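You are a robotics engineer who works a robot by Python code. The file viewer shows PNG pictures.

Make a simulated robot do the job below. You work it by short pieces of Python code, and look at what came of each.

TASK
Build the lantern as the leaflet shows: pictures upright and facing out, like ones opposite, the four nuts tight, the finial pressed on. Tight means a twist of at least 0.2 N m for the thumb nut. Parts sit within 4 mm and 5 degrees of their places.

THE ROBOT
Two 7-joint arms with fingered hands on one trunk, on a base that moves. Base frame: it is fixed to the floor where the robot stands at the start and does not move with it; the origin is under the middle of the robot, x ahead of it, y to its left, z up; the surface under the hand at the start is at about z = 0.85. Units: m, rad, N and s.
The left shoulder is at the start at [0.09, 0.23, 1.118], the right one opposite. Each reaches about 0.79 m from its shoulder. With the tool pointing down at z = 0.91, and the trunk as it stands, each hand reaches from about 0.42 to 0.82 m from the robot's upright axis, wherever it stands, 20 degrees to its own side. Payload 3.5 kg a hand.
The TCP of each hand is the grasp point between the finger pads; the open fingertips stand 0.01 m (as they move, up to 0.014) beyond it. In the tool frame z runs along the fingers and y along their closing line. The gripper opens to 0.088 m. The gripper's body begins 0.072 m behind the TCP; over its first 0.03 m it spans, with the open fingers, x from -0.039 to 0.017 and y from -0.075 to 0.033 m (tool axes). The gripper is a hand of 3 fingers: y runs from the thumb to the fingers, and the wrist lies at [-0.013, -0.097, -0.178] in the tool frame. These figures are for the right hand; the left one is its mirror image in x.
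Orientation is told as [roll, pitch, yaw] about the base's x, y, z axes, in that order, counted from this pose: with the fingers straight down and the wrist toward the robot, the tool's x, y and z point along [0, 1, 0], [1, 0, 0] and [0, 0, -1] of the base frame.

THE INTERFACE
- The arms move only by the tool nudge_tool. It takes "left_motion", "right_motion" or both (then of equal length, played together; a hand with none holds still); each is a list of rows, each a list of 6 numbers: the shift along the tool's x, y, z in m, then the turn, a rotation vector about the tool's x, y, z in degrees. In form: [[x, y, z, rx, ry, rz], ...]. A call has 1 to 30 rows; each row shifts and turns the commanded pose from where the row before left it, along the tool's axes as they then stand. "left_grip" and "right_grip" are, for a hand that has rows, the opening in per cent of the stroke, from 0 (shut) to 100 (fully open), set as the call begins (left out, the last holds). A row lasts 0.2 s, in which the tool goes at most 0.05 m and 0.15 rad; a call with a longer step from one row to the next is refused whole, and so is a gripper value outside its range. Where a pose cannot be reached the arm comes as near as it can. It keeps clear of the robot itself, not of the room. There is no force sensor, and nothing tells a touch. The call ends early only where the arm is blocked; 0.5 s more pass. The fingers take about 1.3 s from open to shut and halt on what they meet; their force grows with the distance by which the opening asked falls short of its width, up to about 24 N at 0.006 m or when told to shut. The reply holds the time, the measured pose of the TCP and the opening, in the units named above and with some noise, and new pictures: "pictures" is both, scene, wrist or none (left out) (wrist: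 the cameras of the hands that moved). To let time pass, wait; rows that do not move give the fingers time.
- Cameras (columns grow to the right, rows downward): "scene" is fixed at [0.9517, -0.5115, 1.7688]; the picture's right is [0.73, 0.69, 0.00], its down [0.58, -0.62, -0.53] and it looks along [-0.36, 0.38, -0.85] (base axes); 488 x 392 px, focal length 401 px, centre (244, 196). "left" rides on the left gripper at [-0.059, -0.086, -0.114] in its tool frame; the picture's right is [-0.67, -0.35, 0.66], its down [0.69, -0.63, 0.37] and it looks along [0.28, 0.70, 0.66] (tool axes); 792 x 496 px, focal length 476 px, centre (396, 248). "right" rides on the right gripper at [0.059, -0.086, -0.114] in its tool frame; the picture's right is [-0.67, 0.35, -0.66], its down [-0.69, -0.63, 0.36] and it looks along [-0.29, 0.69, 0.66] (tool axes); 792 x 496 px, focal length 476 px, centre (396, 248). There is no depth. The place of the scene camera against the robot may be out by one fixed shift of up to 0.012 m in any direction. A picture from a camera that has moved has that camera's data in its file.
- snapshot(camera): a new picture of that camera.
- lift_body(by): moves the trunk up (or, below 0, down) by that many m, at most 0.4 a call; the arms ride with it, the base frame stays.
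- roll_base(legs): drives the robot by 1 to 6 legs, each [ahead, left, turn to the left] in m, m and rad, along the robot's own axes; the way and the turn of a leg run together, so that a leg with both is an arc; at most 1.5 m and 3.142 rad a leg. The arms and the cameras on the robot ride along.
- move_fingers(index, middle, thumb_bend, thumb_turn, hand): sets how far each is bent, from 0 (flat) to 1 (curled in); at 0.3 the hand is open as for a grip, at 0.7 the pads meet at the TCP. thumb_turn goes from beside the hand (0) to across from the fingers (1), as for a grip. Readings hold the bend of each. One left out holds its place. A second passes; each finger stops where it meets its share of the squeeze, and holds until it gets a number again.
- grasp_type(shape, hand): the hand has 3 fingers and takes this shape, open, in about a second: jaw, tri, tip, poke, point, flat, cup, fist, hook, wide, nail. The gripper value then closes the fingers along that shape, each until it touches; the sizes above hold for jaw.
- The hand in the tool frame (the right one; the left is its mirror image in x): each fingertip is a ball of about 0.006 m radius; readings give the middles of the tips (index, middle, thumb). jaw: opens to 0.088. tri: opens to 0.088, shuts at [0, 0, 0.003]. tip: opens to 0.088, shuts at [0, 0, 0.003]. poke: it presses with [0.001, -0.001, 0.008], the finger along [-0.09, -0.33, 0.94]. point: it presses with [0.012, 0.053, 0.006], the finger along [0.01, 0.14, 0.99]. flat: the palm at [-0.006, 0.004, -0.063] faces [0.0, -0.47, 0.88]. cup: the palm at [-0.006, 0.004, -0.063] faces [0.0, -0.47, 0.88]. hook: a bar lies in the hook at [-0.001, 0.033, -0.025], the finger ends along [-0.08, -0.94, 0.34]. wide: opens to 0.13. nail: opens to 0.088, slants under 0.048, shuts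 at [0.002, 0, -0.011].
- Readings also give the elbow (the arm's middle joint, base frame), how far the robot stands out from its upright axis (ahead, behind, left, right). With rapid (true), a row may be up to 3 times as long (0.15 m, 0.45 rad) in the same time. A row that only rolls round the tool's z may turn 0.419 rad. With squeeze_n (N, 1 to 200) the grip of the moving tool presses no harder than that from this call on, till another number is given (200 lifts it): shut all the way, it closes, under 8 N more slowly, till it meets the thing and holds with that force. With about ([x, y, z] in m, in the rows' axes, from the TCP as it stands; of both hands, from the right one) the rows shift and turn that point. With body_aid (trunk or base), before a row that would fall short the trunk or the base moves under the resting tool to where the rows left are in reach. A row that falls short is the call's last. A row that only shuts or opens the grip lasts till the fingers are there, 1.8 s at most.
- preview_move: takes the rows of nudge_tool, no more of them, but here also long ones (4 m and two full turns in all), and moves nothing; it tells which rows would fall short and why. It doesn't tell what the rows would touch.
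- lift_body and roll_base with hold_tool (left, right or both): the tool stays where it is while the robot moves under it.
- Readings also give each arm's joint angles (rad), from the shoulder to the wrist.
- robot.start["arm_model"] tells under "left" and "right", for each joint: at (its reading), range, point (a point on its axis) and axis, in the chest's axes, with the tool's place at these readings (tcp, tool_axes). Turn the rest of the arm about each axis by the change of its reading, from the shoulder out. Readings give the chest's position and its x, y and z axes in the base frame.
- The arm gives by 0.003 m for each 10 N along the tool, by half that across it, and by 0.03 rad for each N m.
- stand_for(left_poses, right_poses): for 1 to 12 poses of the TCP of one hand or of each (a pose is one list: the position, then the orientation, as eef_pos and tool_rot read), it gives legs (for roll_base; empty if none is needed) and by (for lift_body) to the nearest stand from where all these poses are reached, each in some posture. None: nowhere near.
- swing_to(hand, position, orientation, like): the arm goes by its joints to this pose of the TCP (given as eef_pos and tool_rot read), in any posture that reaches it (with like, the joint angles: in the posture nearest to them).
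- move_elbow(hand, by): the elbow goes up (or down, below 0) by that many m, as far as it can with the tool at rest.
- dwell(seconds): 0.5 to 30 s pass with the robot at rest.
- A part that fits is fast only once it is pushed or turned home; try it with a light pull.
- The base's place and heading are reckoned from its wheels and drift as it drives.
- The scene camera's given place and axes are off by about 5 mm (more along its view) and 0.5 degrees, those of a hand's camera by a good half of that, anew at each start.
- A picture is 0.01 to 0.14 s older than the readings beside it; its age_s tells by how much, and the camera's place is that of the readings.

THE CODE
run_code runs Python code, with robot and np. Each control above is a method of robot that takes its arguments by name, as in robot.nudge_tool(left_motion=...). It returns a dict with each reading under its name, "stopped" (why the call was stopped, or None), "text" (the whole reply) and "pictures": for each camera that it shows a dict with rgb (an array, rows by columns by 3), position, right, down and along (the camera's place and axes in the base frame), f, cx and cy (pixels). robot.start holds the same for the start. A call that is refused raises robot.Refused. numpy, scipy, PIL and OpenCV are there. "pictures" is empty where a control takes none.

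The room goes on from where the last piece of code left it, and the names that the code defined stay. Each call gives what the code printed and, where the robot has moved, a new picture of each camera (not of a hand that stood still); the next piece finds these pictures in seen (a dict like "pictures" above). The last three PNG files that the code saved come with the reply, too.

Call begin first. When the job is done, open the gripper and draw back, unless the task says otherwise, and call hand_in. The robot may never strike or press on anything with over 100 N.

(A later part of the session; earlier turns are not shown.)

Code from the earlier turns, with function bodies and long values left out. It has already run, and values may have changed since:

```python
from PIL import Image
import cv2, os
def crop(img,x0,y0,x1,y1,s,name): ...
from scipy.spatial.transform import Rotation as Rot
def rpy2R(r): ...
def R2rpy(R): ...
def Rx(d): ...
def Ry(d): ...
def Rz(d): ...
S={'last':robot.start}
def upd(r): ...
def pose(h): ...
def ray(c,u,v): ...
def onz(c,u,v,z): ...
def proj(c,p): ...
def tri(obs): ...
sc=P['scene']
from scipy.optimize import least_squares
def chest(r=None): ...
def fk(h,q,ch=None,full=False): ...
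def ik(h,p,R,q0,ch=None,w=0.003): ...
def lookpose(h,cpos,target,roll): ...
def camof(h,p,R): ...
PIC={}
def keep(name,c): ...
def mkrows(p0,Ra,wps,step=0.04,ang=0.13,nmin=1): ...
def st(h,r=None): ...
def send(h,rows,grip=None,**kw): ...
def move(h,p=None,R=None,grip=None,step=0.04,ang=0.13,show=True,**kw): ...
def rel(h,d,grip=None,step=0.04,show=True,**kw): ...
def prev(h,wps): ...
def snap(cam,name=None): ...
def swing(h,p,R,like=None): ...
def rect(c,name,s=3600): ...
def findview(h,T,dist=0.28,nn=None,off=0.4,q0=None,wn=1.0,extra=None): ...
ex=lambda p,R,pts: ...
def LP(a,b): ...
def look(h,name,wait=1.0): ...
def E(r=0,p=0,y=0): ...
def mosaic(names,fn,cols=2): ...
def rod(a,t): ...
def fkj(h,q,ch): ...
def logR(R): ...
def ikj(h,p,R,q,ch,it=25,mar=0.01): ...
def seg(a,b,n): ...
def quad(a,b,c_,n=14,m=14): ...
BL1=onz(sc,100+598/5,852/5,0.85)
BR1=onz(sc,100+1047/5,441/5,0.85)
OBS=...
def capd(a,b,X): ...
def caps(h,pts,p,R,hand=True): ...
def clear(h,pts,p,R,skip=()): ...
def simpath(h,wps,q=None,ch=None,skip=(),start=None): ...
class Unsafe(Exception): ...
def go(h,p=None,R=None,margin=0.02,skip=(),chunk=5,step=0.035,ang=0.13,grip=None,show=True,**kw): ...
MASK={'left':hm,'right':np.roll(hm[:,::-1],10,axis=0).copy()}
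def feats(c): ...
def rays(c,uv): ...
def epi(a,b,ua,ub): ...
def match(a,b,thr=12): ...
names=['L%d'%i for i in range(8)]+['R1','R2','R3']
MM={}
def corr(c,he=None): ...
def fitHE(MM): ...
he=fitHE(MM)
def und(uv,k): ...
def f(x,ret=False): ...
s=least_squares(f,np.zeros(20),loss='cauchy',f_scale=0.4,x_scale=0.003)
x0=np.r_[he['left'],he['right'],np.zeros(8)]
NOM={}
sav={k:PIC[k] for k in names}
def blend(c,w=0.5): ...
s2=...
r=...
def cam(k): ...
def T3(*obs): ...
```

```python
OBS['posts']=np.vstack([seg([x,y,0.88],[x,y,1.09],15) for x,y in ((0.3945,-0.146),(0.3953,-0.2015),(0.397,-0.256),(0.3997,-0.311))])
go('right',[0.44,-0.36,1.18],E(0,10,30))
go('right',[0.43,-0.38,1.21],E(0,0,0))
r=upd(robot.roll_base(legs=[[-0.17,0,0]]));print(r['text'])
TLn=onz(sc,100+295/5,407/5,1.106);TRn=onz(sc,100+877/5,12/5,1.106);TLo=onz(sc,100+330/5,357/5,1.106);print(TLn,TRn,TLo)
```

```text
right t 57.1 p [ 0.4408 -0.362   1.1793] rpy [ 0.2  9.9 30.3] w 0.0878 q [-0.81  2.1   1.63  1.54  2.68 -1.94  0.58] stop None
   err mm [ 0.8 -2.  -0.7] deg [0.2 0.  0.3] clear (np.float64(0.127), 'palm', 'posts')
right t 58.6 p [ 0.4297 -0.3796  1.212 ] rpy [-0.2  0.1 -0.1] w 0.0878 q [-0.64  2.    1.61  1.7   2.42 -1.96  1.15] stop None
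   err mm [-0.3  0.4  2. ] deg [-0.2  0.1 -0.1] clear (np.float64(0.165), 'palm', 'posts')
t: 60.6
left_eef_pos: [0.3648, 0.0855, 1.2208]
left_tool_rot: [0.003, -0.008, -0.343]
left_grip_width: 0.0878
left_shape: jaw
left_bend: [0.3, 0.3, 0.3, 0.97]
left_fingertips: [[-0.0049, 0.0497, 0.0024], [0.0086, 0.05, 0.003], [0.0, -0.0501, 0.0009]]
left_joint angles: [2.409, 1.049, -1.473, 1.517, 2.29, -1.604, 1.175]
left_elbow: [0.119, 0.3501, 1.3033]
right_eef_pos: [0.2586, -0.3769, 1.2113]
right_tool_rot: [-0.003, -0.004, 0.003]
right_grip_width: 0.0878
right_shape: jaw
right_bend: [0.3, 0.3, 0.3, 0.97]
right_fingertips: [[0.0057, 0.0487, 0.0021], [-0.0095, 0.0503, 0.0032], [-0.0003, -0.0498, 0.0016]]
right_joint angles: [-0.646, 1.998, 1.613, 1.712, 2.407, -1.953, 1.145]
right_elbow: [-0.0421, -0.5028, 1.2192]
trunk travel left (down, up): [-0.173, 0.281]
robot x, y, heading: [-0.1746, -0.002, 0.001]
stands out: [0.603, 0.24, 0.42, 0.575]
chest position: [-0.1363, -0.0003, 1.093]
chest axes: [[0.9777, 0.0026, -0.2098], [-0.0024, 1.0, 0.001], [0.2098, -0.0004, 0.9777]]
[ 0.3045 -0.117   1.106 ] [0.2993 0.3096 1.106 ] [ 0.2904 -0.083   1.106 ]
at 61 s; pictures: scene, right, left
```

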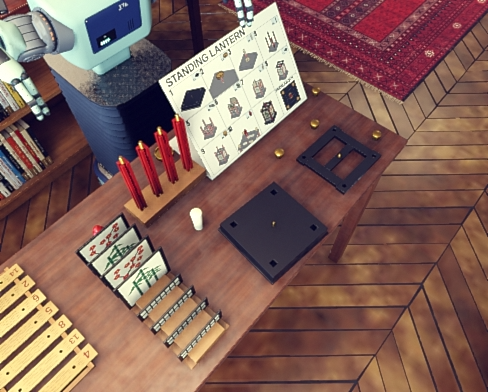

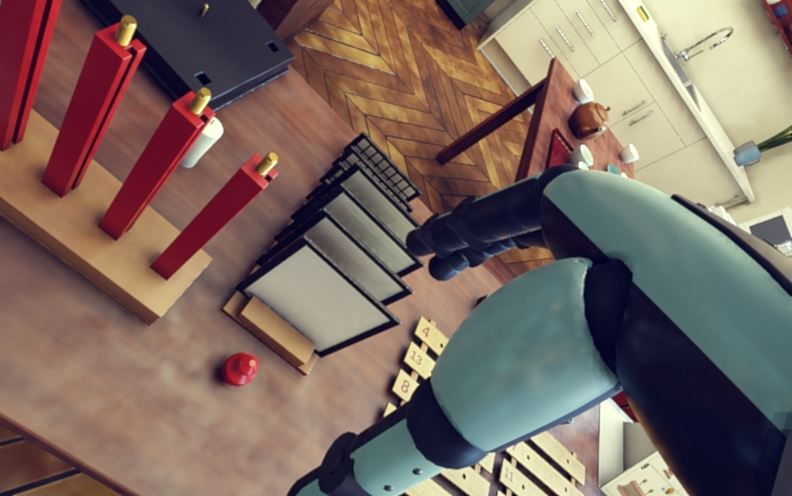

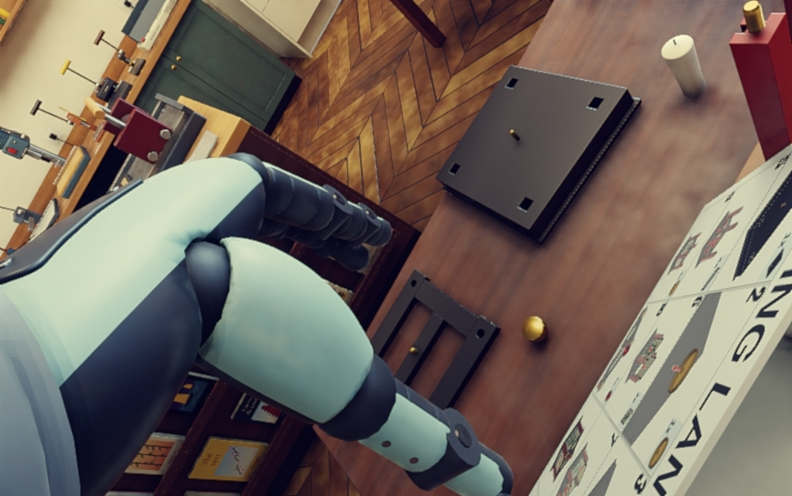

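```python
look('left','lb0');look('right','rb0',0)
Rg=E(0,-32,0)
go('left',[0.29,0.10,1.21],E(0,-10,0));look('left','lb1')
go('left',[0.265,0.096,1.165],Rg);look('left','lb2')
def draw(k,segs=(),pts=(),fn='a.png',box=None,s=1,col=(0,255,0),im=None,c=None):
    c=c or cam(k);x0,y0,x1,y1=[int(round(b)) for b in box] if box is not None else (0,0,c['rgb'].shape[1],c['rgb'].shape[0])
    if im is None: im=np.array(Image.fromarray(np.asarray(c['rgb'],dtype=np.uint8)).crop((x0,y0,x1,y1)).resize((int((x1-x0)*s),int((y1-y0)*s)),Image.BICUBIC))
    F=lambda p:tuple(int(round(v)) for v in ((proj(c,p)+0.5-[x0,y0])*s-0.5)*16)
    for a,b in segs:
        if min((np.array(a)-c['position'])@c['along'],(np.array(b)-c['position'])@c['along'])>0.02: cv2.line(im,F(a),F(b),col,1,cv2.LINE_AA,4)
    for p in pts: cv2.circle(im,F(p),3*16,(255,0,255),1,cv2.LINE_AA,4)
    if fn: Image.fromarray(im).save(fn)
    return im
mosaic([draw(k,[(TLn,TRn)],[(TLn+TRn)/2],None) for k in ['lb0','lb1','lb2']],'a.png')
```

```text
left t 62.7 p [0.2901 0.1    1.209 ] rpy [ -0.2 -10.3  -0.2] w 0.0878 q [ 2.64  1.2  -1.61  1.99  2.15 -1.67  1.85] stop None
   err mm [ 0.1  0.  -1. ] deg [-0.2 -0.3 -0.3] clear (np.float64(0.157), 'palm', 'leaflet')
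left t 64.7 p [0.2643 0.0957 1.1652] rpy [  0.1 -32.4   0.1] w 0.0878 q [ 2.64  1.21 -1.64  2.44  1.7  -1.77  2.4 ] stop None
   err mm [-0.7 -0.3  0.2] deg [ 0.1 -0.4  0.1] clear (np.float64(0.119), 'palm', 'leaflet')
at 66 s; pictures: scene, left, a.png
```

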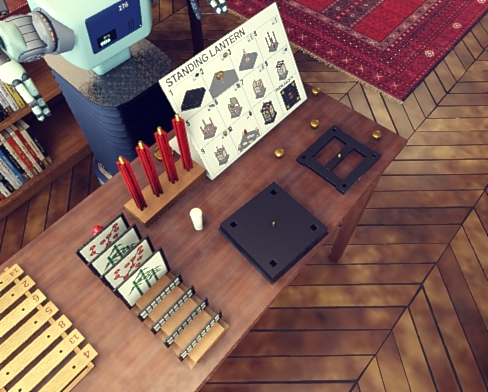

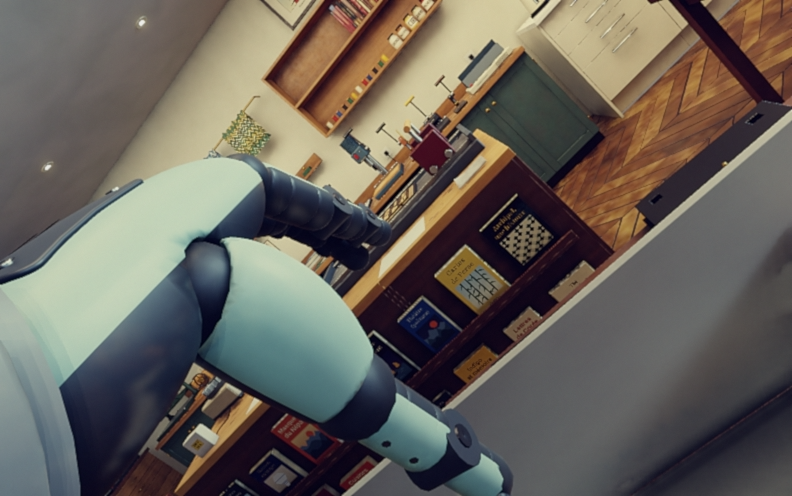

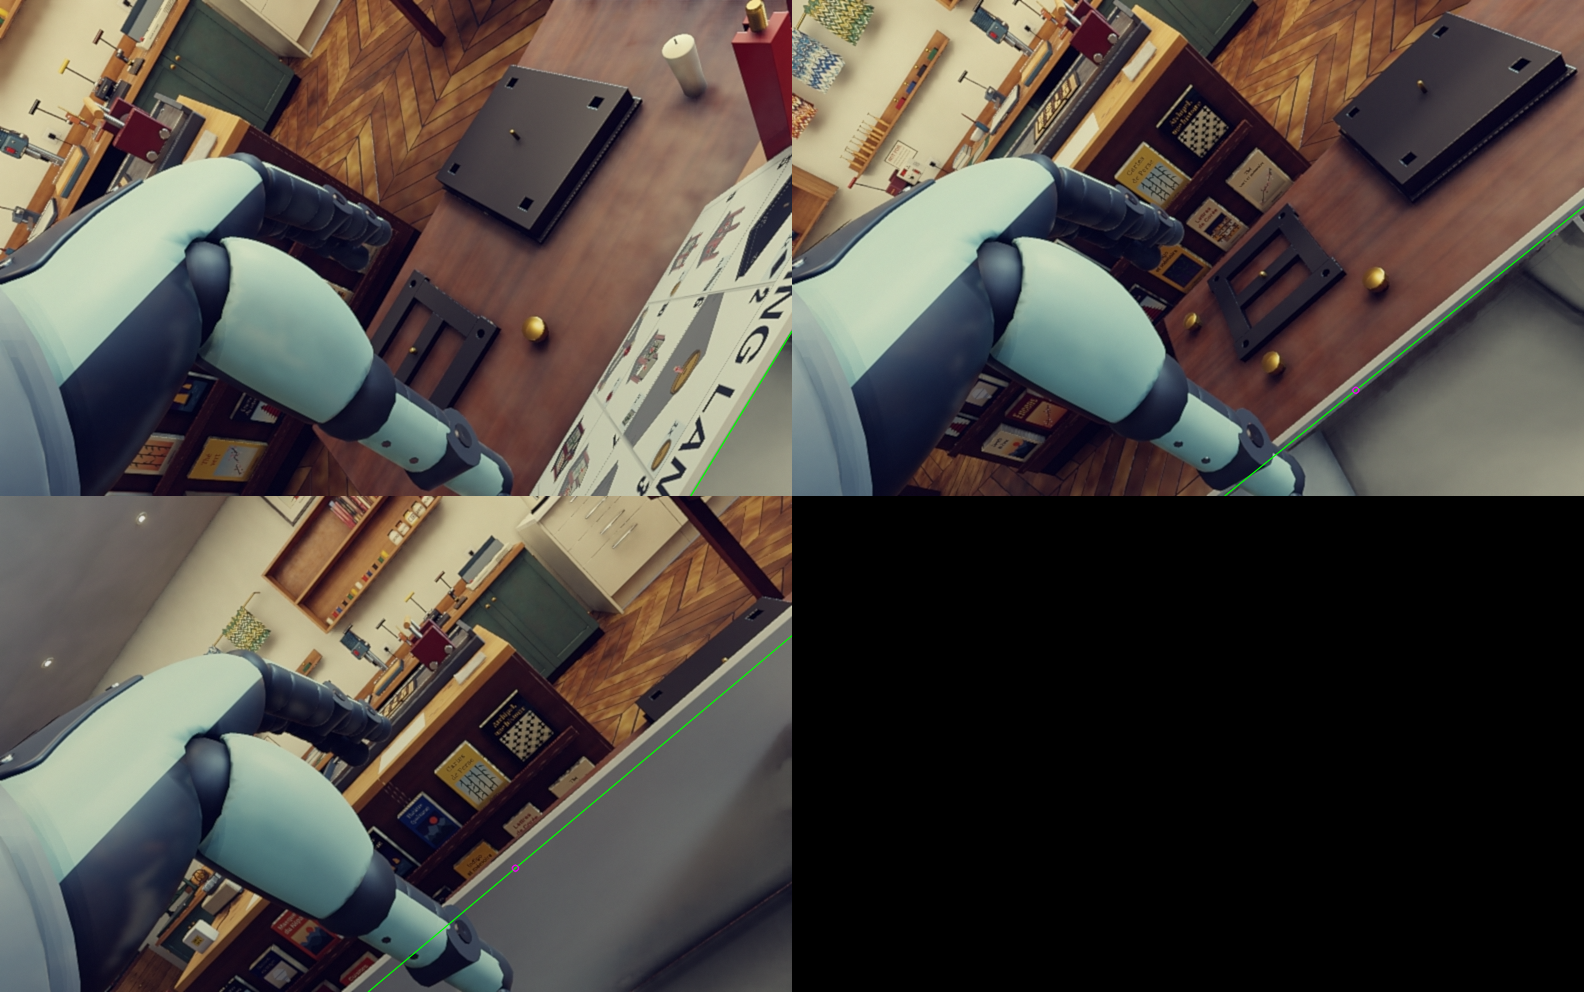

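```python
def plane(k,a,b):
    c=cam(k);o,d1=ray(c,*a);_,d2=ray(c,*b);nn=np.cross(d1,d2);nn/=np.linalg.norm(nn);return nn,nn@o
n1,d1=plane('lb0',(792,322),(682,496));n2,d2=plane('lb2',(792,113),(450,408))
Te=np.linalg.solve(np.array([n1,n2,[0,1,0]]),[d1,d2,0.096]);print(Te,np.cross(n1,n2)/np.linalg.norm(np.cross(n1,n2)))
go('left',Te-Rg[:,2]*0.03,Rg,grip=70)
go('left',Te+Rg[:,2]*0.018,Rg,step=0.015,margin=0.0)
look('left','lb3',0.5)
```

```text
[0.3028 0.096  1.1124] [-0.0004 -0.9999  0.0113]
left t 66.5 p [0.2871 0.0966 1.1376] rpy [  0.  -31.7  -0.2] w 0.0633 q [ 2.53  1.19 -1.67  2.44  1.57 -1.74  2.41] stop None
   err mm [ 0.2  0.6 -0.3] deg [ 0.   0.3 -0.2] clear (np.float64(0.085), 'palm', 'leaflet')
left t 67.7 p [0.3144 0.0942 1.0969] rpy [  0.1 -32.1   0.1] w 0.0624 q [ 2.4   1.13 -1.73  2.42  1.4  -1.75  2.48] stop None
   err mm [ 2.  -1.8 -0.3] deg [ 0.  -0.1  0.1] clear (np.float64(0.038), 'palm', 'leaflet')
at 68 s; pictures: scene, left
```

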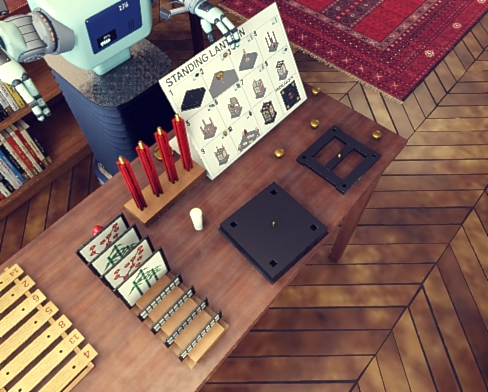

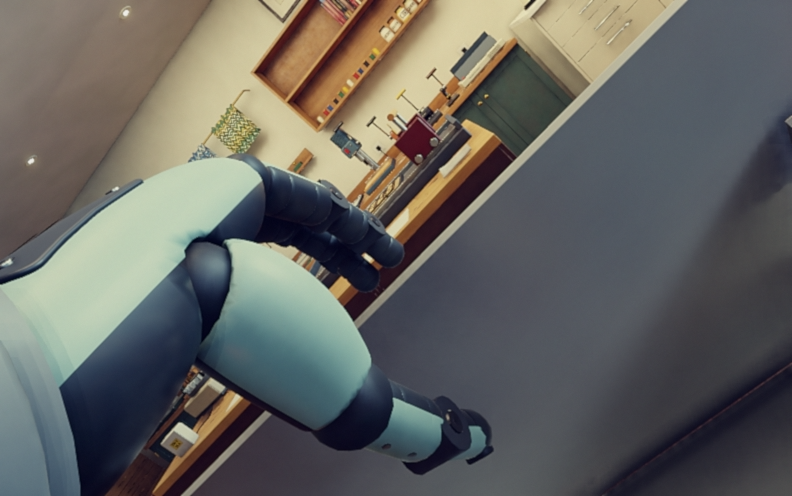

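```python
def grip(h,g,n=1,**kw):
    r=upd(robot.nudge_tool(**{h+'_motion':[[0]*6]*n,h+'_grip':g},**kw));st(h);return r
grip('left',0)
rel('left',[-0.002,0.014,0.001],step=0.003)
s1=snap('scene');crop(s1['rgb'],100,0,340,240,4,'a.png')
```

```text
left t 70.9 p [0.314  0.0962 1.0955] rpy [  0.1 -32.1   0. ] w 0.0 q [ 2.4   1.14 -1.73  2.42  1.39 -1.75  2.48] stop None
left t 72.3 p [0.3121 0.1087 1.0973] rpy [  0.2 -32.1  -0.1] w 0.0 q [ 2.4   1.2  -1.73  2.45  1.38 -1.73  2.45] stop None
   moved mm [-1.9 12.5  1.8]
at 72 s; pictures: scene, left, a.png
```

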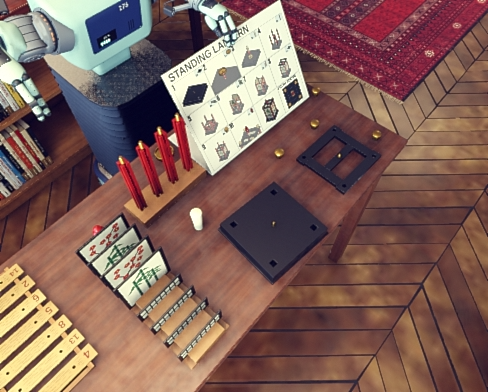

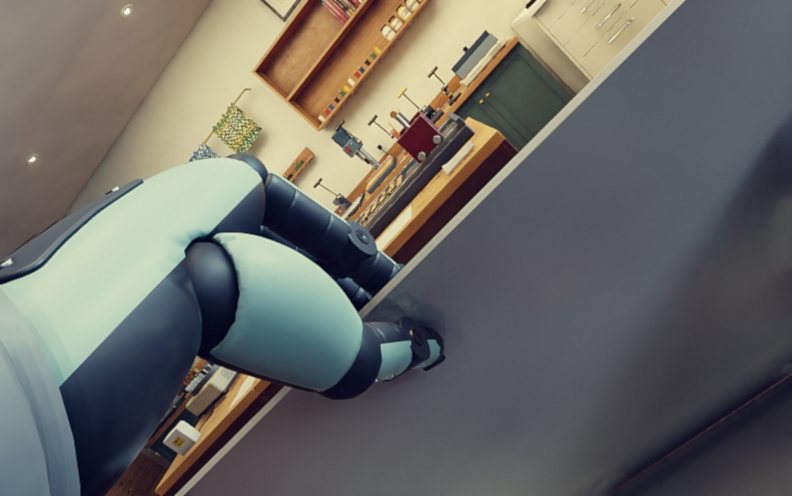

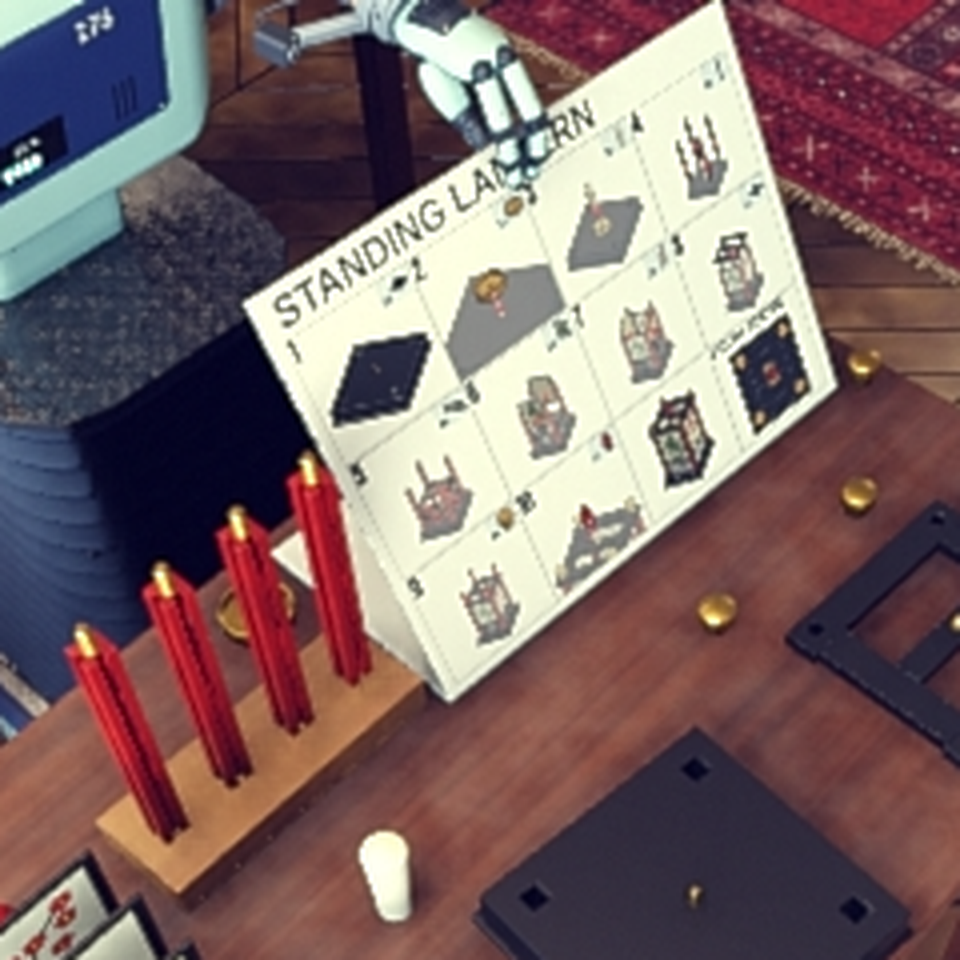

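```python
print(onz(sc,212.5,175,.85)-BL1,onz(sc,309.2,96.2,.85)-BR1)
p,R=pose('left')
move('left',p+[-0.012,0.006,0.0],Rz(2.5)@R,step=0.003,ang=0.01)
s1=snap('scene');crop(s1['rgb'],100,0,340,240,4,'a.png')
```

```text
[-0.0033 -0.0247  0.    ] [ 0.022  -0.0288  0.    ]
left t 73.6 p [0.3005 0.1154 1.098 ] rpy [  0.2 -32.1   2.3] w 0.0 q [ 2.44  1.19 -1.74  2.49  1.45 -1.8   2.53] stop None
   err mm [0.4 0.7 0.7] deg [ 0.  -0.  -0.1]
at 74 s; pictures: scene, left, a.png
```

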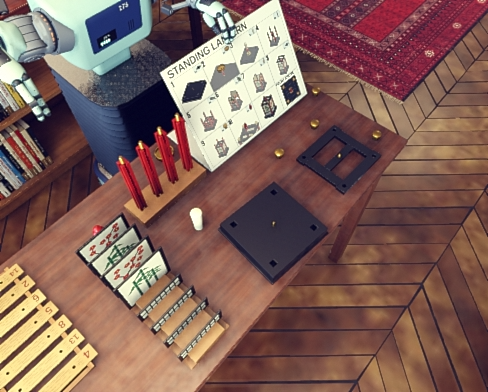

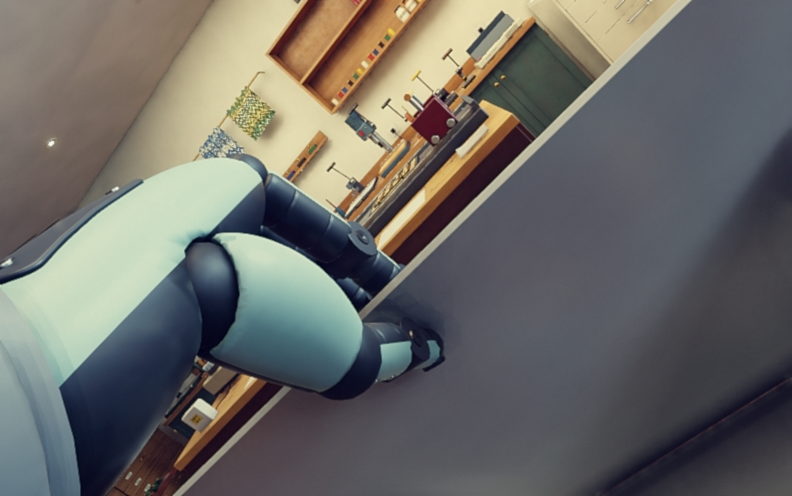

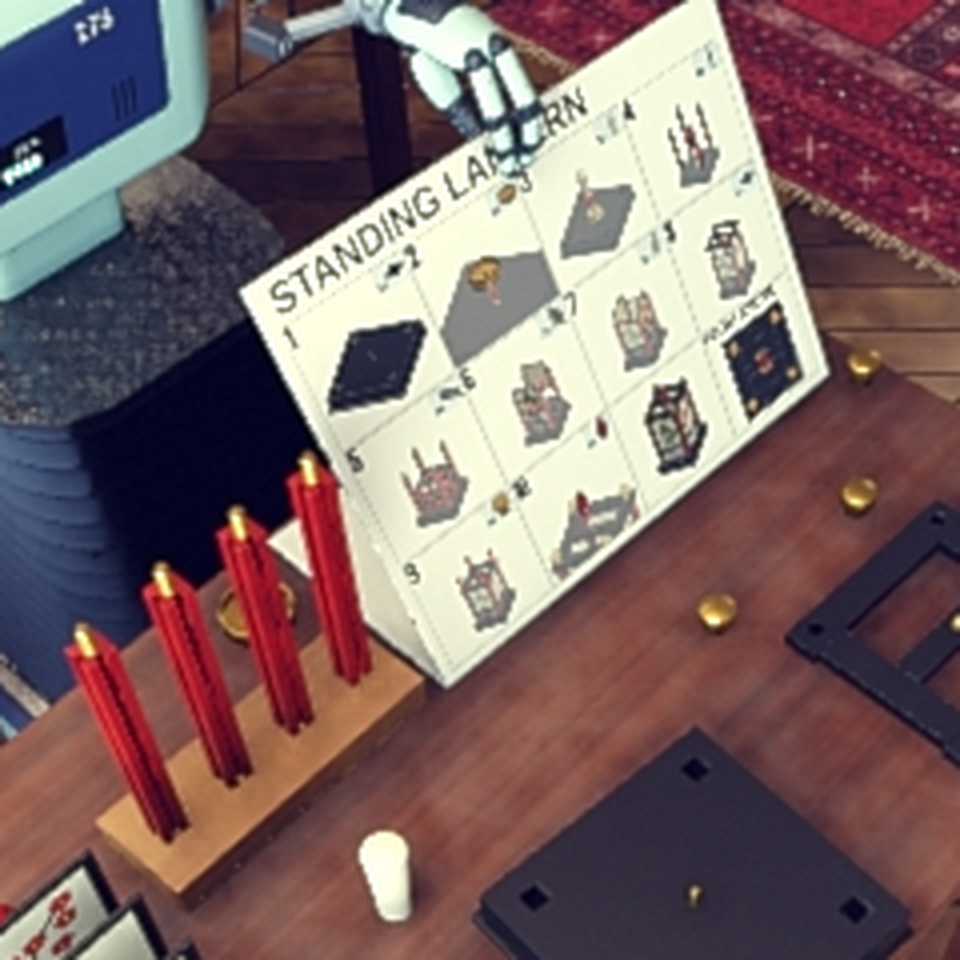

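```python
p,R=pose('left')
move('left',p+[0.002,0.002,0.0],Rz(4)@R,step=0.003,ang=0.01)
rel('left',[0,0.013,0],step=0.003)
grip('left',60)
p,R=pose('left')
go('left',p-R[:,2]*0.07,R,step=0.02,margin=0)
go('left',[0.30,0.16,1.25],E(0,0,0))
s1=snap('scene','restored');mosaic([np.array(Image.fromarray(x['rgb']).crop((130,0,330,200)).resize((800,800),Image.LANCZOS)) for x in (s1,PIC['hi_scene'])],'a.png')
```

```text
left t 75.3 p [0.3023 0.1185 1.098 ] rpy [  0.2 -32.1   6.4] w 0.0 q [ 2.46  1.14 -1.77  2.46  1.52 -1.87  2.61] stop None
   err mm [-0.2  1.1  0. ] deg [0.  0.  0.1]
left t 76.5 p [0.3021 0.1321 1.0984] rpy [  0.2 -32.1   6.5] w 0.0 q [ 2.45  1.2  -1.77  2.48  1.5  -1.86  2.57] stop None
   moved mm [-0.2 13.6  0.4]
left t 78.1 p [0.3032 0.1319 1.0985] rpy [  0.4 -32.    6.6] w 0.0517 q [ 2.45  1.2  -1.77  2.48  1.5  -1.86  2.57] stop None
left t 79.5 p [0.2658 0.1262 1.1577] rpy [  0.4 -32.    6.6] w 0.0517 q [ 2.64  1.25 -1.68  2.48  1.76 -1.88  2.49] stop None
   err mm [-0.6 -1.  -0.1] deg [0. 0. 0.] clear (np.float64(0.066), 'palm', 'leaflet')
left t 81.0 p [0.3001 0.1626 1.25  ] rpy [-0.7 -0.1 -0.2] w 0.0515 q [ 2.61  1.28 -1.56  1.74  2.43 -1.88  1.6 ] stop None
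   err mm [0.1 2.6 0. ] deg [-0.7 -0.1 -0.2] clear (np.float64(0.126), 'palm', 'leaflet')
at 81 s; pictures: scene, left, a.png
```

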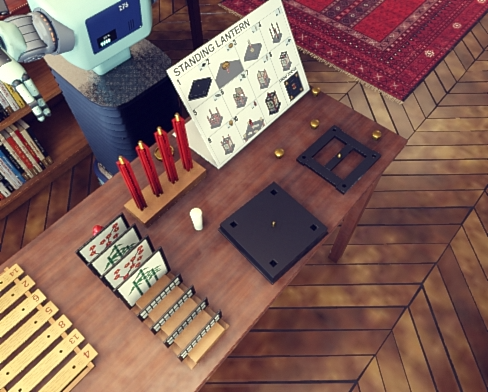

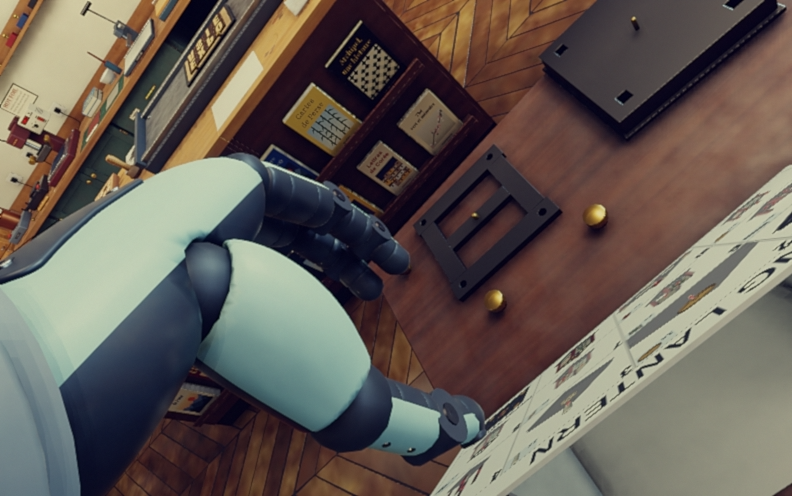

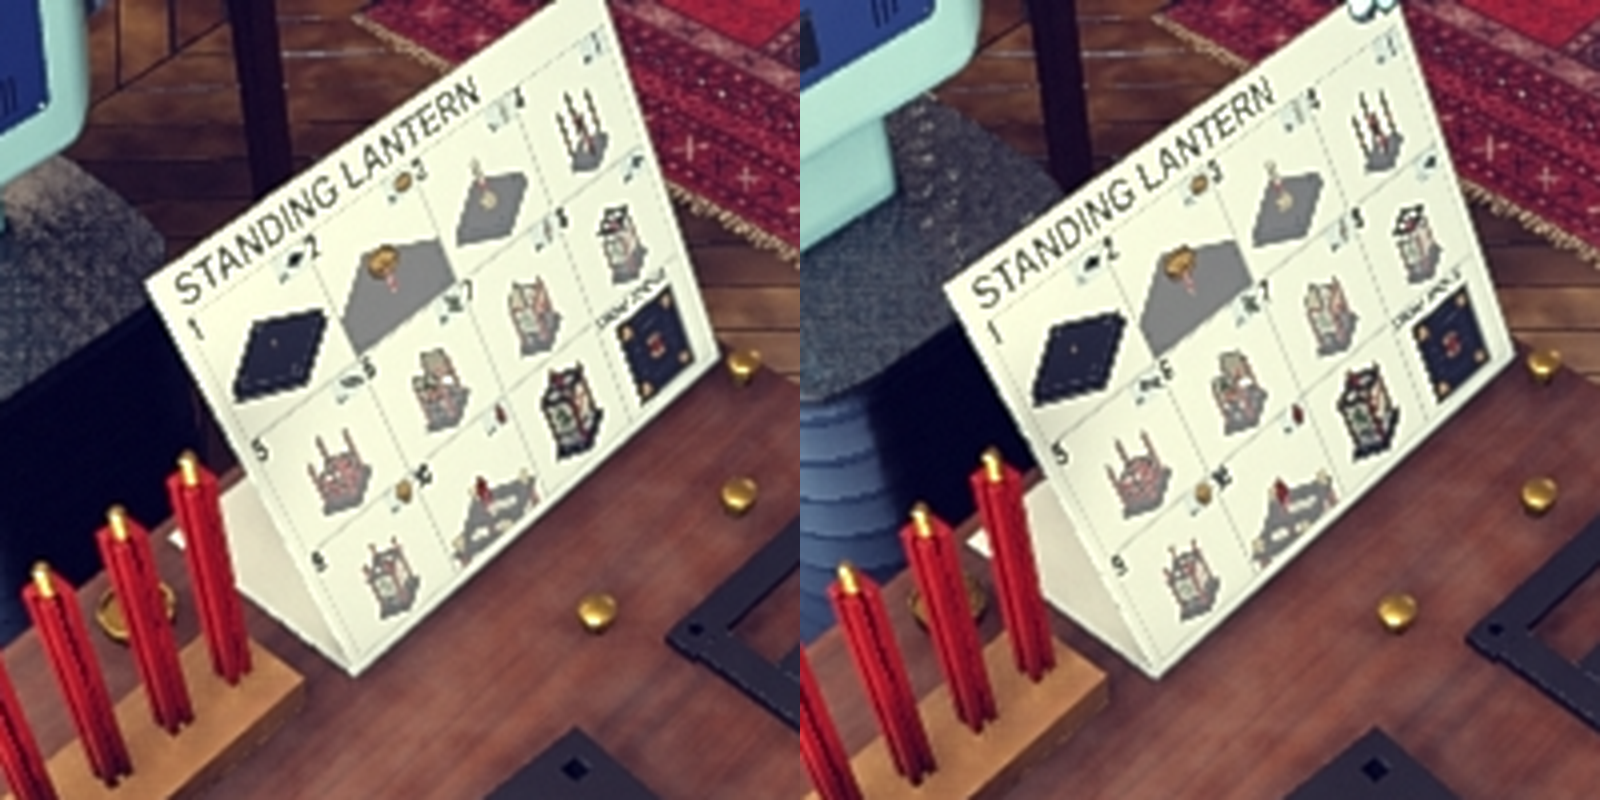

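```python
OBS['leaflet']=quad(BL1,BR1,TLo+[0.003,0,0.006],30,20)
OBS['panels']=np.vstack([quad(np.array([x,-0.49,0.86]),np.array([x,-0.35,0.86]),np.array([x,-0.49,1.0]),8,8) for x in (0.42,0.47,0.52,0.57)])
go('right',[0.26,-0.24,1.14],E(0,0,0))
go('right',[0.25,-0.21,1.0],E(0,0,0));look('right','d1')
go('right',[0.275,-0.16,0.94],E(0,0,0));look('right','d2')
mosaic(['d1','d2'],'a.png');print(S['last']['text'])
```

```text
right t 82.6 p [ 0.2577 -0.2421  1.1404] rpy [-0.3  0.   0. ] w 0.0878 q [-0.62  2.17  1.49  2.05  2.24 -1.71  1.52] stop None
   err mm [-2.3 -2.1  0.4] deg [-0.3  0.   0. ] clear (np.float64(0.157), 'palm', 'posts')
right t 84.7 p [ 0.2517 -0.21    0.9993] rpy [ 0.2 -0.2  0. ] w 0.0876 q [-0.82  2.22  1.32  2.36  1.73 -1.37  1.78] stop None
   err mm [ 1.7  0.  -0.7] deg [ 0.2 -0.2  0. ] clear (np.float64(0.11), 'palm', 'posts')
right t 86.8 p [ 0.2736 -0.1575  0.9399] rpy [0. 0. 0.] w 0.0876 q [-0.89  2.52  1.2   2.29  1.49 -1.26  2.03] stop None
   err mm [-1.4  2.5 -0.1] deg [0. 0. 0.] clear (np.float64(0.073), 'palm', 'leaflet')
t: 87.8
left_eef_pos: [0.2997, 0.1623, 1.2513]
left_tool_rot: [-0.004, -0.004, -0.006]
left_grip_width: 0.0515
left_shape: jaw
left_bend: [0.46, 0.46, 0.47, 0.99]
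left_fingertips: [[-0.0055, 0.0319, 0.0024], [0.0096, 0.032, 0.0029], [0.0, -0.0328, 0.0025]]
left_joint angles: [2.604, 1.276, -1.559, 1.74, 2.419, -1.878, 1.606]
left_elbow: [0.0575, 0.4061, 1.3207]
right_eef_pos: [0.2736, -0.1578, 0.9403]
right_tool_rot: [0.002, -0.001, 0.0]
right_grip_width: 0.0876
right_shape: jaw
right_bend: [0.3, 0.3, 0.3, 0.97]
right_fingertips: [[0.0057, 0.0487, 0.0021], [-0.0095, 0.0503, 0.0032], [-0.0003, -0.0498, 0.0016]]
right_joint angles: [-0.888, 2.513, 1.196, 2.29, 1.487, -1.26, 2.028]
right_elbow: [0.0831, -0.4145, 1.2397]
trunk travel left (down, up): [-0.173, 0.281]
robot x, y, heading: [-0.1743, -0.002, 0.001]
stands out: [0.531, 0.24, 0.472, 0.493]
chest position: [-0.1357, -0.0003, 1.093]
chest axes: [[0.9777, 0.0024, -0.2102], [-0.0025, 1.0, 0.0], [0.2102, 0.0005, 0.9777]]
at 88 s; pictures: scene, right, a.png
```

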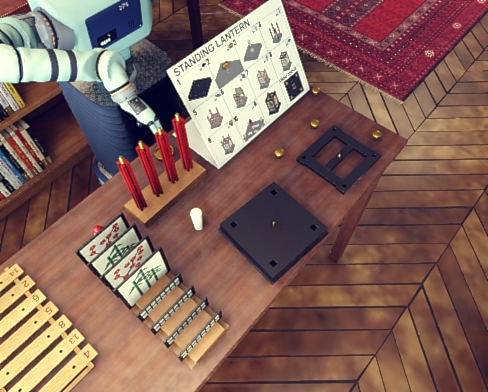

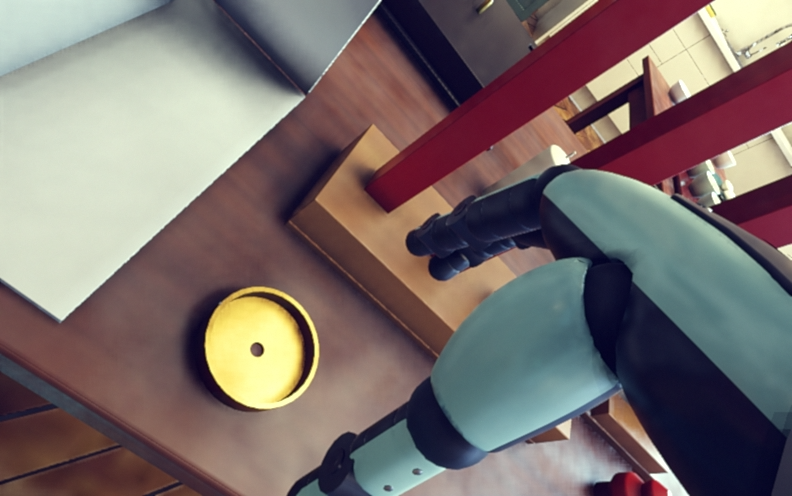

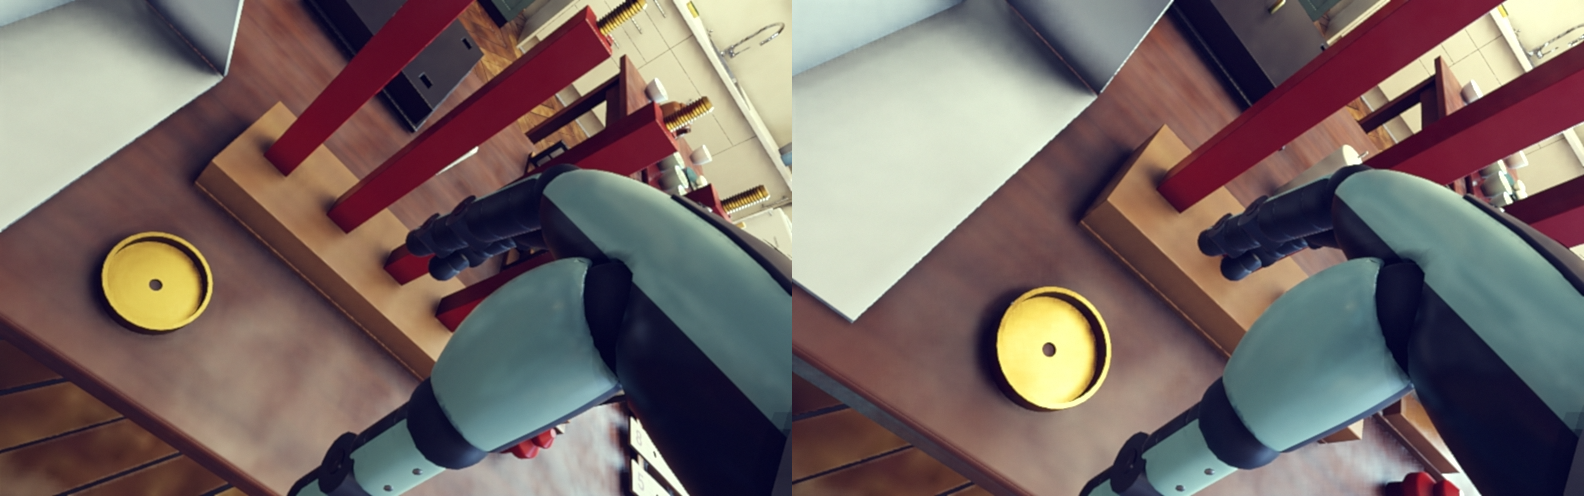

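```python
from scipy.ndimage import map_coordinates,gaussian_filter
def prep(c):
    k='_g'
    src=c.get('_src',c)
    im=np.sqrt(np.asarray(c['rgb'],float)/255.+0.01)
    return gaussian_filter(im,(0.6,0.6,0))
def search(im,uv,nrm,r,mask=None,pol=None):
    s=np.arange(-r-1,r+1.01,0.25)
    X=uv[:,None,0]+s[None]*nrm[:,None,0];Y=uv[:,None,1]+s[None]*nrm[:,None,1]
    tx=-nrm[:,1];ty=nrm[:,0]
    prof=0
    for o in (-1,0,1):
        prof=prof+np.stack([map_coordinates(im[...,ch],[Y+o*ty[:,None],X+o*tx[:,None]],order=1,mode='nearest') for ch in range(3)],-1)/3
    g=prof[:,4:]-prof[:,:-4];ss=s[2:-2]
    m=np.linalg.norm(g,axis=2)
    if pol is not None:
        sg=g.sum(2)*pol[:,None];m=np.where((pol[:,None]!=0)&(sg<0),0,m)
    m2=m*np.exp(-0.5*(ss/(1.5*r))**2)
    i=np.clip(m2.argmax(1),1,len(ss)-2);a=np.arange(len(uv))
    den=m[a,i-1]-2*m[a,i]+m[a,i+1];off=np.where(den<-1e-9,0.5*(m[a,i-1]-m[a,i+1])/np.minimum(den,-1e-9),0).clip(-1,1)
    d=ss[i]+off*0.25;H,W=im.shape[:2]
    ok=(uv[:,0]>r+2)&(uv[:,0]<W-r-3)&(uv[:,1]>r+2)&(uv[:,1]<H-r-3)&(np.abs(d)<r)
    if mask is not None: ok&=mask[np.clip(uv[:,1].astype(int),0,H-1),np.clip(uv[:,0].astype(int),0,W-1)]>0
    return d,m[a,i],ok
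def circ(c0,r,R=np.eye(3),n=48,a0=0,a1=360):
    a=np.radians(np.linspace(a0,a1,n,endpoint=False));u=np.stack([np.cos(a),np.sin(a),0*a],1);t=np.stack([-np.sin(a),np.cos(a),0*a],1)
    return np.asarray(c0)+r*u@R.T,t@R.T
def line(a,b,n=12,m=0.1):
    a=np.asarray(a,float);b=np.asarray(b,float);s=np.linspace(m,1-m,n)[:,None];return a+(b-a)*s,np.tile((b-a)/np.linalg.norm(b-a),(n,1))
def cat(L): return np.vstack([l[0] for l in L]),np.vstack([l[1] for l in L])
def edgefit(model,x0,views,rads=(6,4,2.5,2),sig=None,thr=0.02,masks=None,show=None,s=3,fn='a.png',pad=25,cols=2,verbose=True):
    x=np.array(x0,float);x0=x.copy();cs=[cam(k) for k in views];ims=[prep(c) for c in cs]
    sig=np.ones(len(x))*1. if sig is None else np.array(sig,float)
    if masks is None: masks=[MASK.get(c.get('h')) for c in cs]
    for r in rads:
        data=[]
        for c,im,mk in zip(cs,ims,masks):
            out=model(x,c,x);Pt,Tn=out[:2];pol=out[2] if len(out)>2 else None
            uv=proj(c,Pt);t=proj(c,Pt+Tn*1e-4)-uv;t/=np.linalg.norm(t,axis=1)[:,None]+1e-12;nr=np.stack([-t[:,1],t[:,0]],1)
            d,m,ok=search(im,uv,nr,r,mk,pol);ok&=(m>thr)&((Pt-c['position'])@c['along']>0.02)
            data.append((ok,(uv+nr*d[:,None])[ok],nr[ok],np.minimum(1,m[ok]/(3*thr))))
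        xr=x.copy()
        def f(z):
            xx=xr+z*np.minimum(sig,1e-3)
            return np.concatenate([w*((proj(c,model(xx,c,xr)[0][ok])-q)*nr).sum(1) for c,(ok,q,nr,w) in zip(cs,data)])
        # IRLS
        z=np.zeros(len(x));sc_=np.minimum(sig,1e-3)
        for it in range(6):
            e=f(z);J=np.stack([(f(z+0.01*np.eye(len(x))[i])-e)/0.01 for i in range(len(x))],1)
            w=1/(1+(e/max(0.5,r/4))**2);A=J.T@(J*w[:,None])/0.5**2+np.diag((sc_/sig)**2)
            z=z-np.linalg.solve(A,J.T@(w*e)/0.5**2+(xr+z*sc_-x0)*sc_/sig**2)
        x=xr+z*sc_
    e=f(z);S['sd']=np.sqrt(np.diag(np.linalg.inv(A)))*sc_;S['res']=np.median(np.abs(e))
    if verbose: print('fit',x,'sd',(S['sd']*1000).round(2),'n',[int(d[0].sum()) for d in data],'med res',S['res'].round(2))
    if fn:
        out=[]
        for c,(ok,q,nr,w) in zip(cs,data):
            uv=proj(c,model(x,c,x)[0]);H,W=c['rgb'].shape[:2];v=uv[ok] if ok.sum()>2 else uv
            box=[int(max(0,v[:,0].min()-pad)),int(max(0,v[:,1].min()-pad)),int(min(W,v[:,0].max()+pad)),int(min(H,v[:,1].max()+pad))]
            if box[2]<=box[0] or box[3]<=box[1]: continue
            ss=min(s,780/(box[2]-box[0]),620/(box[3]-box[1]))
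            im=draw(None,fn=None,box=box,s=ss,c=c)
            im=(255*(im/255.)**0.7).astype(np.uint8)
            for p_,o in zip(uv,ok): cv2.circle(im,tuple(int(round(t*16)) for t in ((p_+0.5-box[:2])*ss-0.5)),16,(0,255,0) if o else (255,0,255),-1,cv2.LINE_AA,4)
            out.append(im)
        mosaic(out,fn,cols)
    return x
ph=T3(('d1',155.5,284.5),('d2',257,349))
def mdish(x,c,xr): return cat([circ([x[0],x[1],x[2]],x[3],a0=-80,a1=120),circ([x[0],x[1],x[2]],x[4]),circ([x[0],x[1],x[5]],x[6],n=12)])
xd=edgefit(mdish,[ph[0],ph[1],ph[2]+0.009,0.026,0.0235,ph[2],0.003],['d1','d2'],rads=(4,3,2,2),s=5)
```

```text
[ 0.289  -0.1456  0.8493] [[-0.1, 0.1], [0.1, -0.1]]
fit [ 0.2887 -0.1455  0.8583  0.0248  0.0248  0.8497  0.0032] sd [0.11 0.04 0.22 0.05 0.05 0.27 0.06] n [91, 95] med res 0.15
at 88 s; pictures: a.png
```

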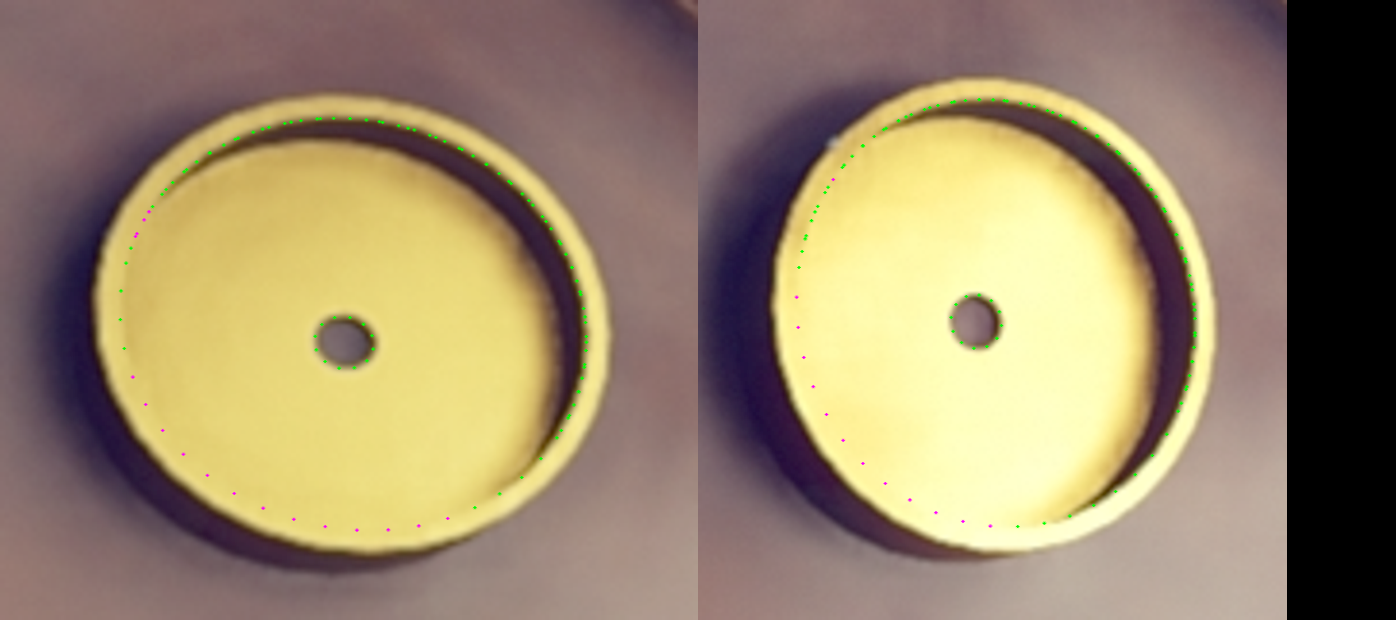

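```python
def mdish(x,c,xr): return cat([circ([x[0],x[1],x[2]],x[3]),circ([x[0],x[1],x[2]],x[4],a0=-70,a1=110),circ([x[0],x[1],x[5]],x[6],n=16)])
xd=edgefit(mdish,[0.2887,-0.1460,0.860,0.0277,0.0248,0.852,0.0032],['d1','d2','R2','R3'],rads=(3,2,2),s=5)
```

```text
fit [ 0.2888 -0.1456  0.8584  0.0274  0.0248  0.8495  0.0032] sd [0.04 0.03 0.08 0.03 0.04 0.14 0.04] n [111, 109, 90, 81] med res 0.3
at 88 s; pictures: a.png
```

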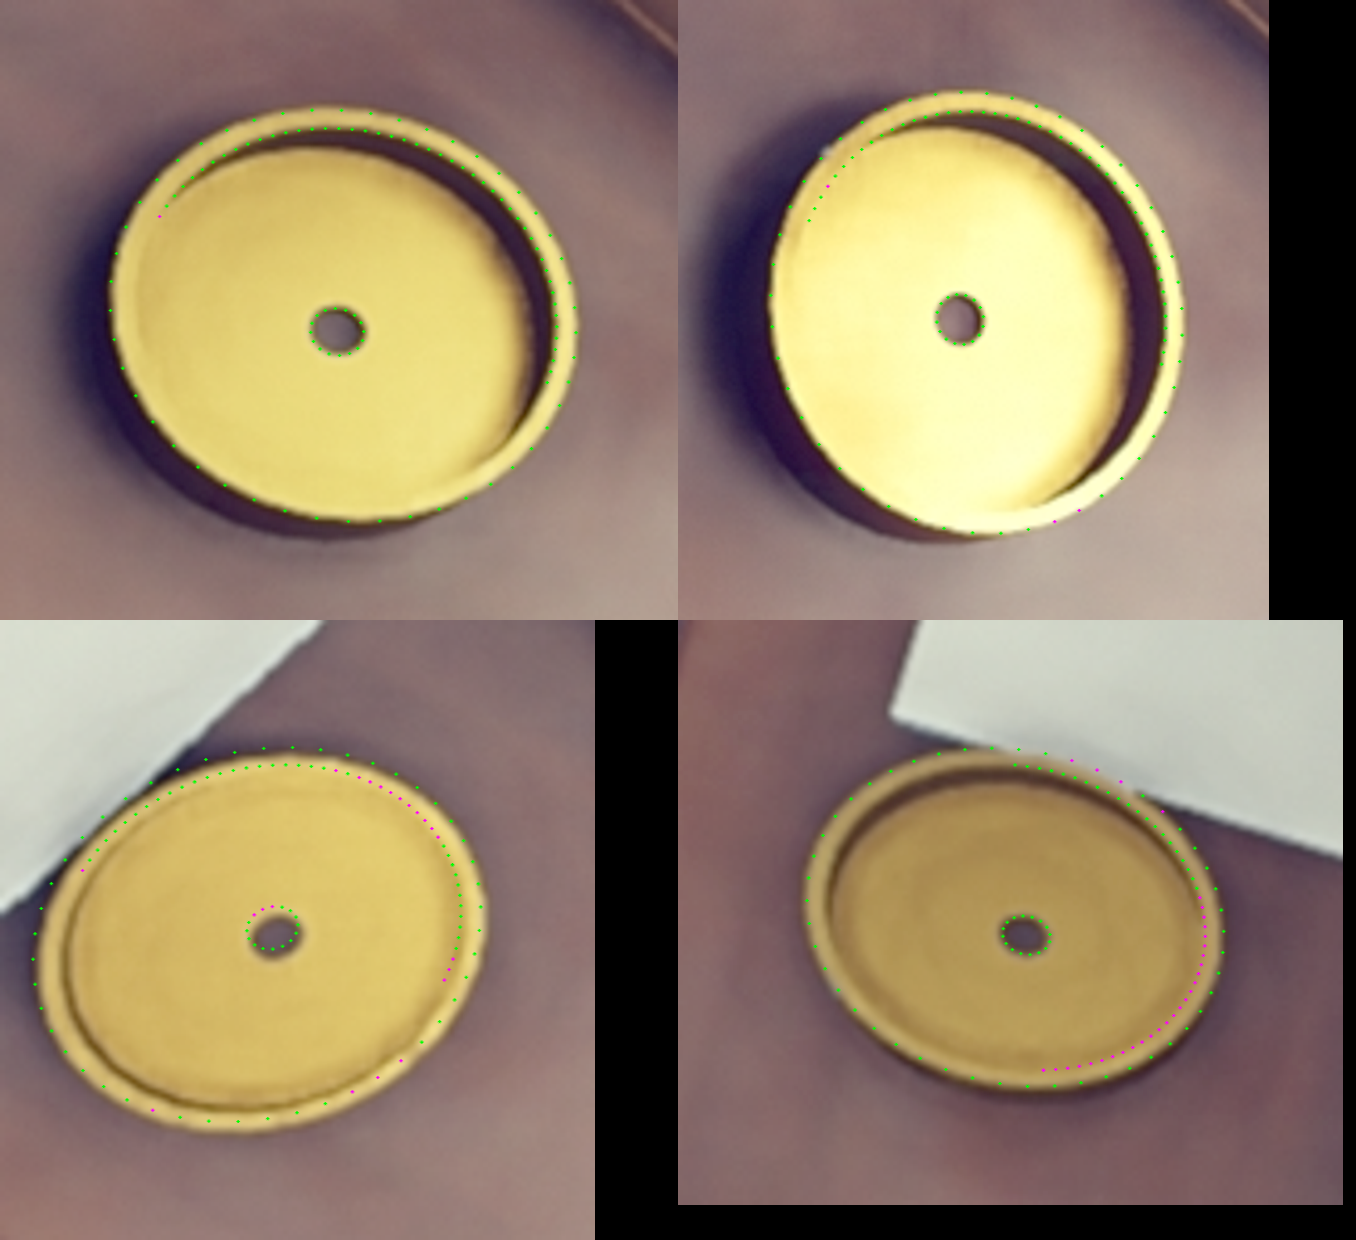

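```python
def tcp(h,n=None):
    # best estimate of the tool pose: mean of reading and camera-derived pose
    c=look(h,n or '_tmp',0.6);t,Rm=NOM[h];b=blend(c);Rc=np.array([b['right'],b['down'],b['along']]).T;R=Rc@Rm.T
    return b['position']-R@t,R
def fine(h,p,R,tol=0.0006,n=3,name=None):
    for i in range(n+1):
        pe,Re=tcp(h,name);d=np.asarray(p)-pe;rv=logR(R@Re.T)
        if (np.linalg.norm(d)<tol and np.linalg.norm(rv)<0.005) or i==n:break
        send(h,mkrows(pe,Re,[(p,R)],0.01,0.05))
    print('fine err mm',(-d*1000).round(1),'deg',np.degrees(-rv).round(2),'tries',i);return pe,Re
go('right',[0.2885,-0.1446,0.885],E(),grip=82,step=0.02)
fine('right',[0.2885,-0.1446,0.875],E())
rel('right',[0,0,-0.010],step=0.004)
rel('right',[0,0,-0.005],step=0.003)
print(tcp('right','d3')[0],S['last']['right_fingertips'])
```

```text
Traceback (most recent call last):
  File "code35", line 12, in <module>
    go('right',[0.2885,-0.1446,0.885],E(),grip=82,step=0.02)
    ~~^^^^^^^^^^^^^^^^^^^^^^^^^^^^^^^^^^^^^^^^^^^^^^^^^^^^^^
  File "code18", line 72, in go
    if 'every row is in reach' not in r['text']: raise Unsafe(r['text'].split('\n')[0])
                                                 ^^^^^^^^^^^^^^^^^^^^^^^^^^^^^^^^^^^^^^
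Unsafe: right hand would fall short: row 1 (row 1: joint 1, 2 at its end (1 is at the shoulder); short by 0.021 m and 0.0 rad; another posture of the arm reaches the last pose; with body_aid the robot looks for a place from which the rows are in reach)
at 88 s; pictures: scene
```

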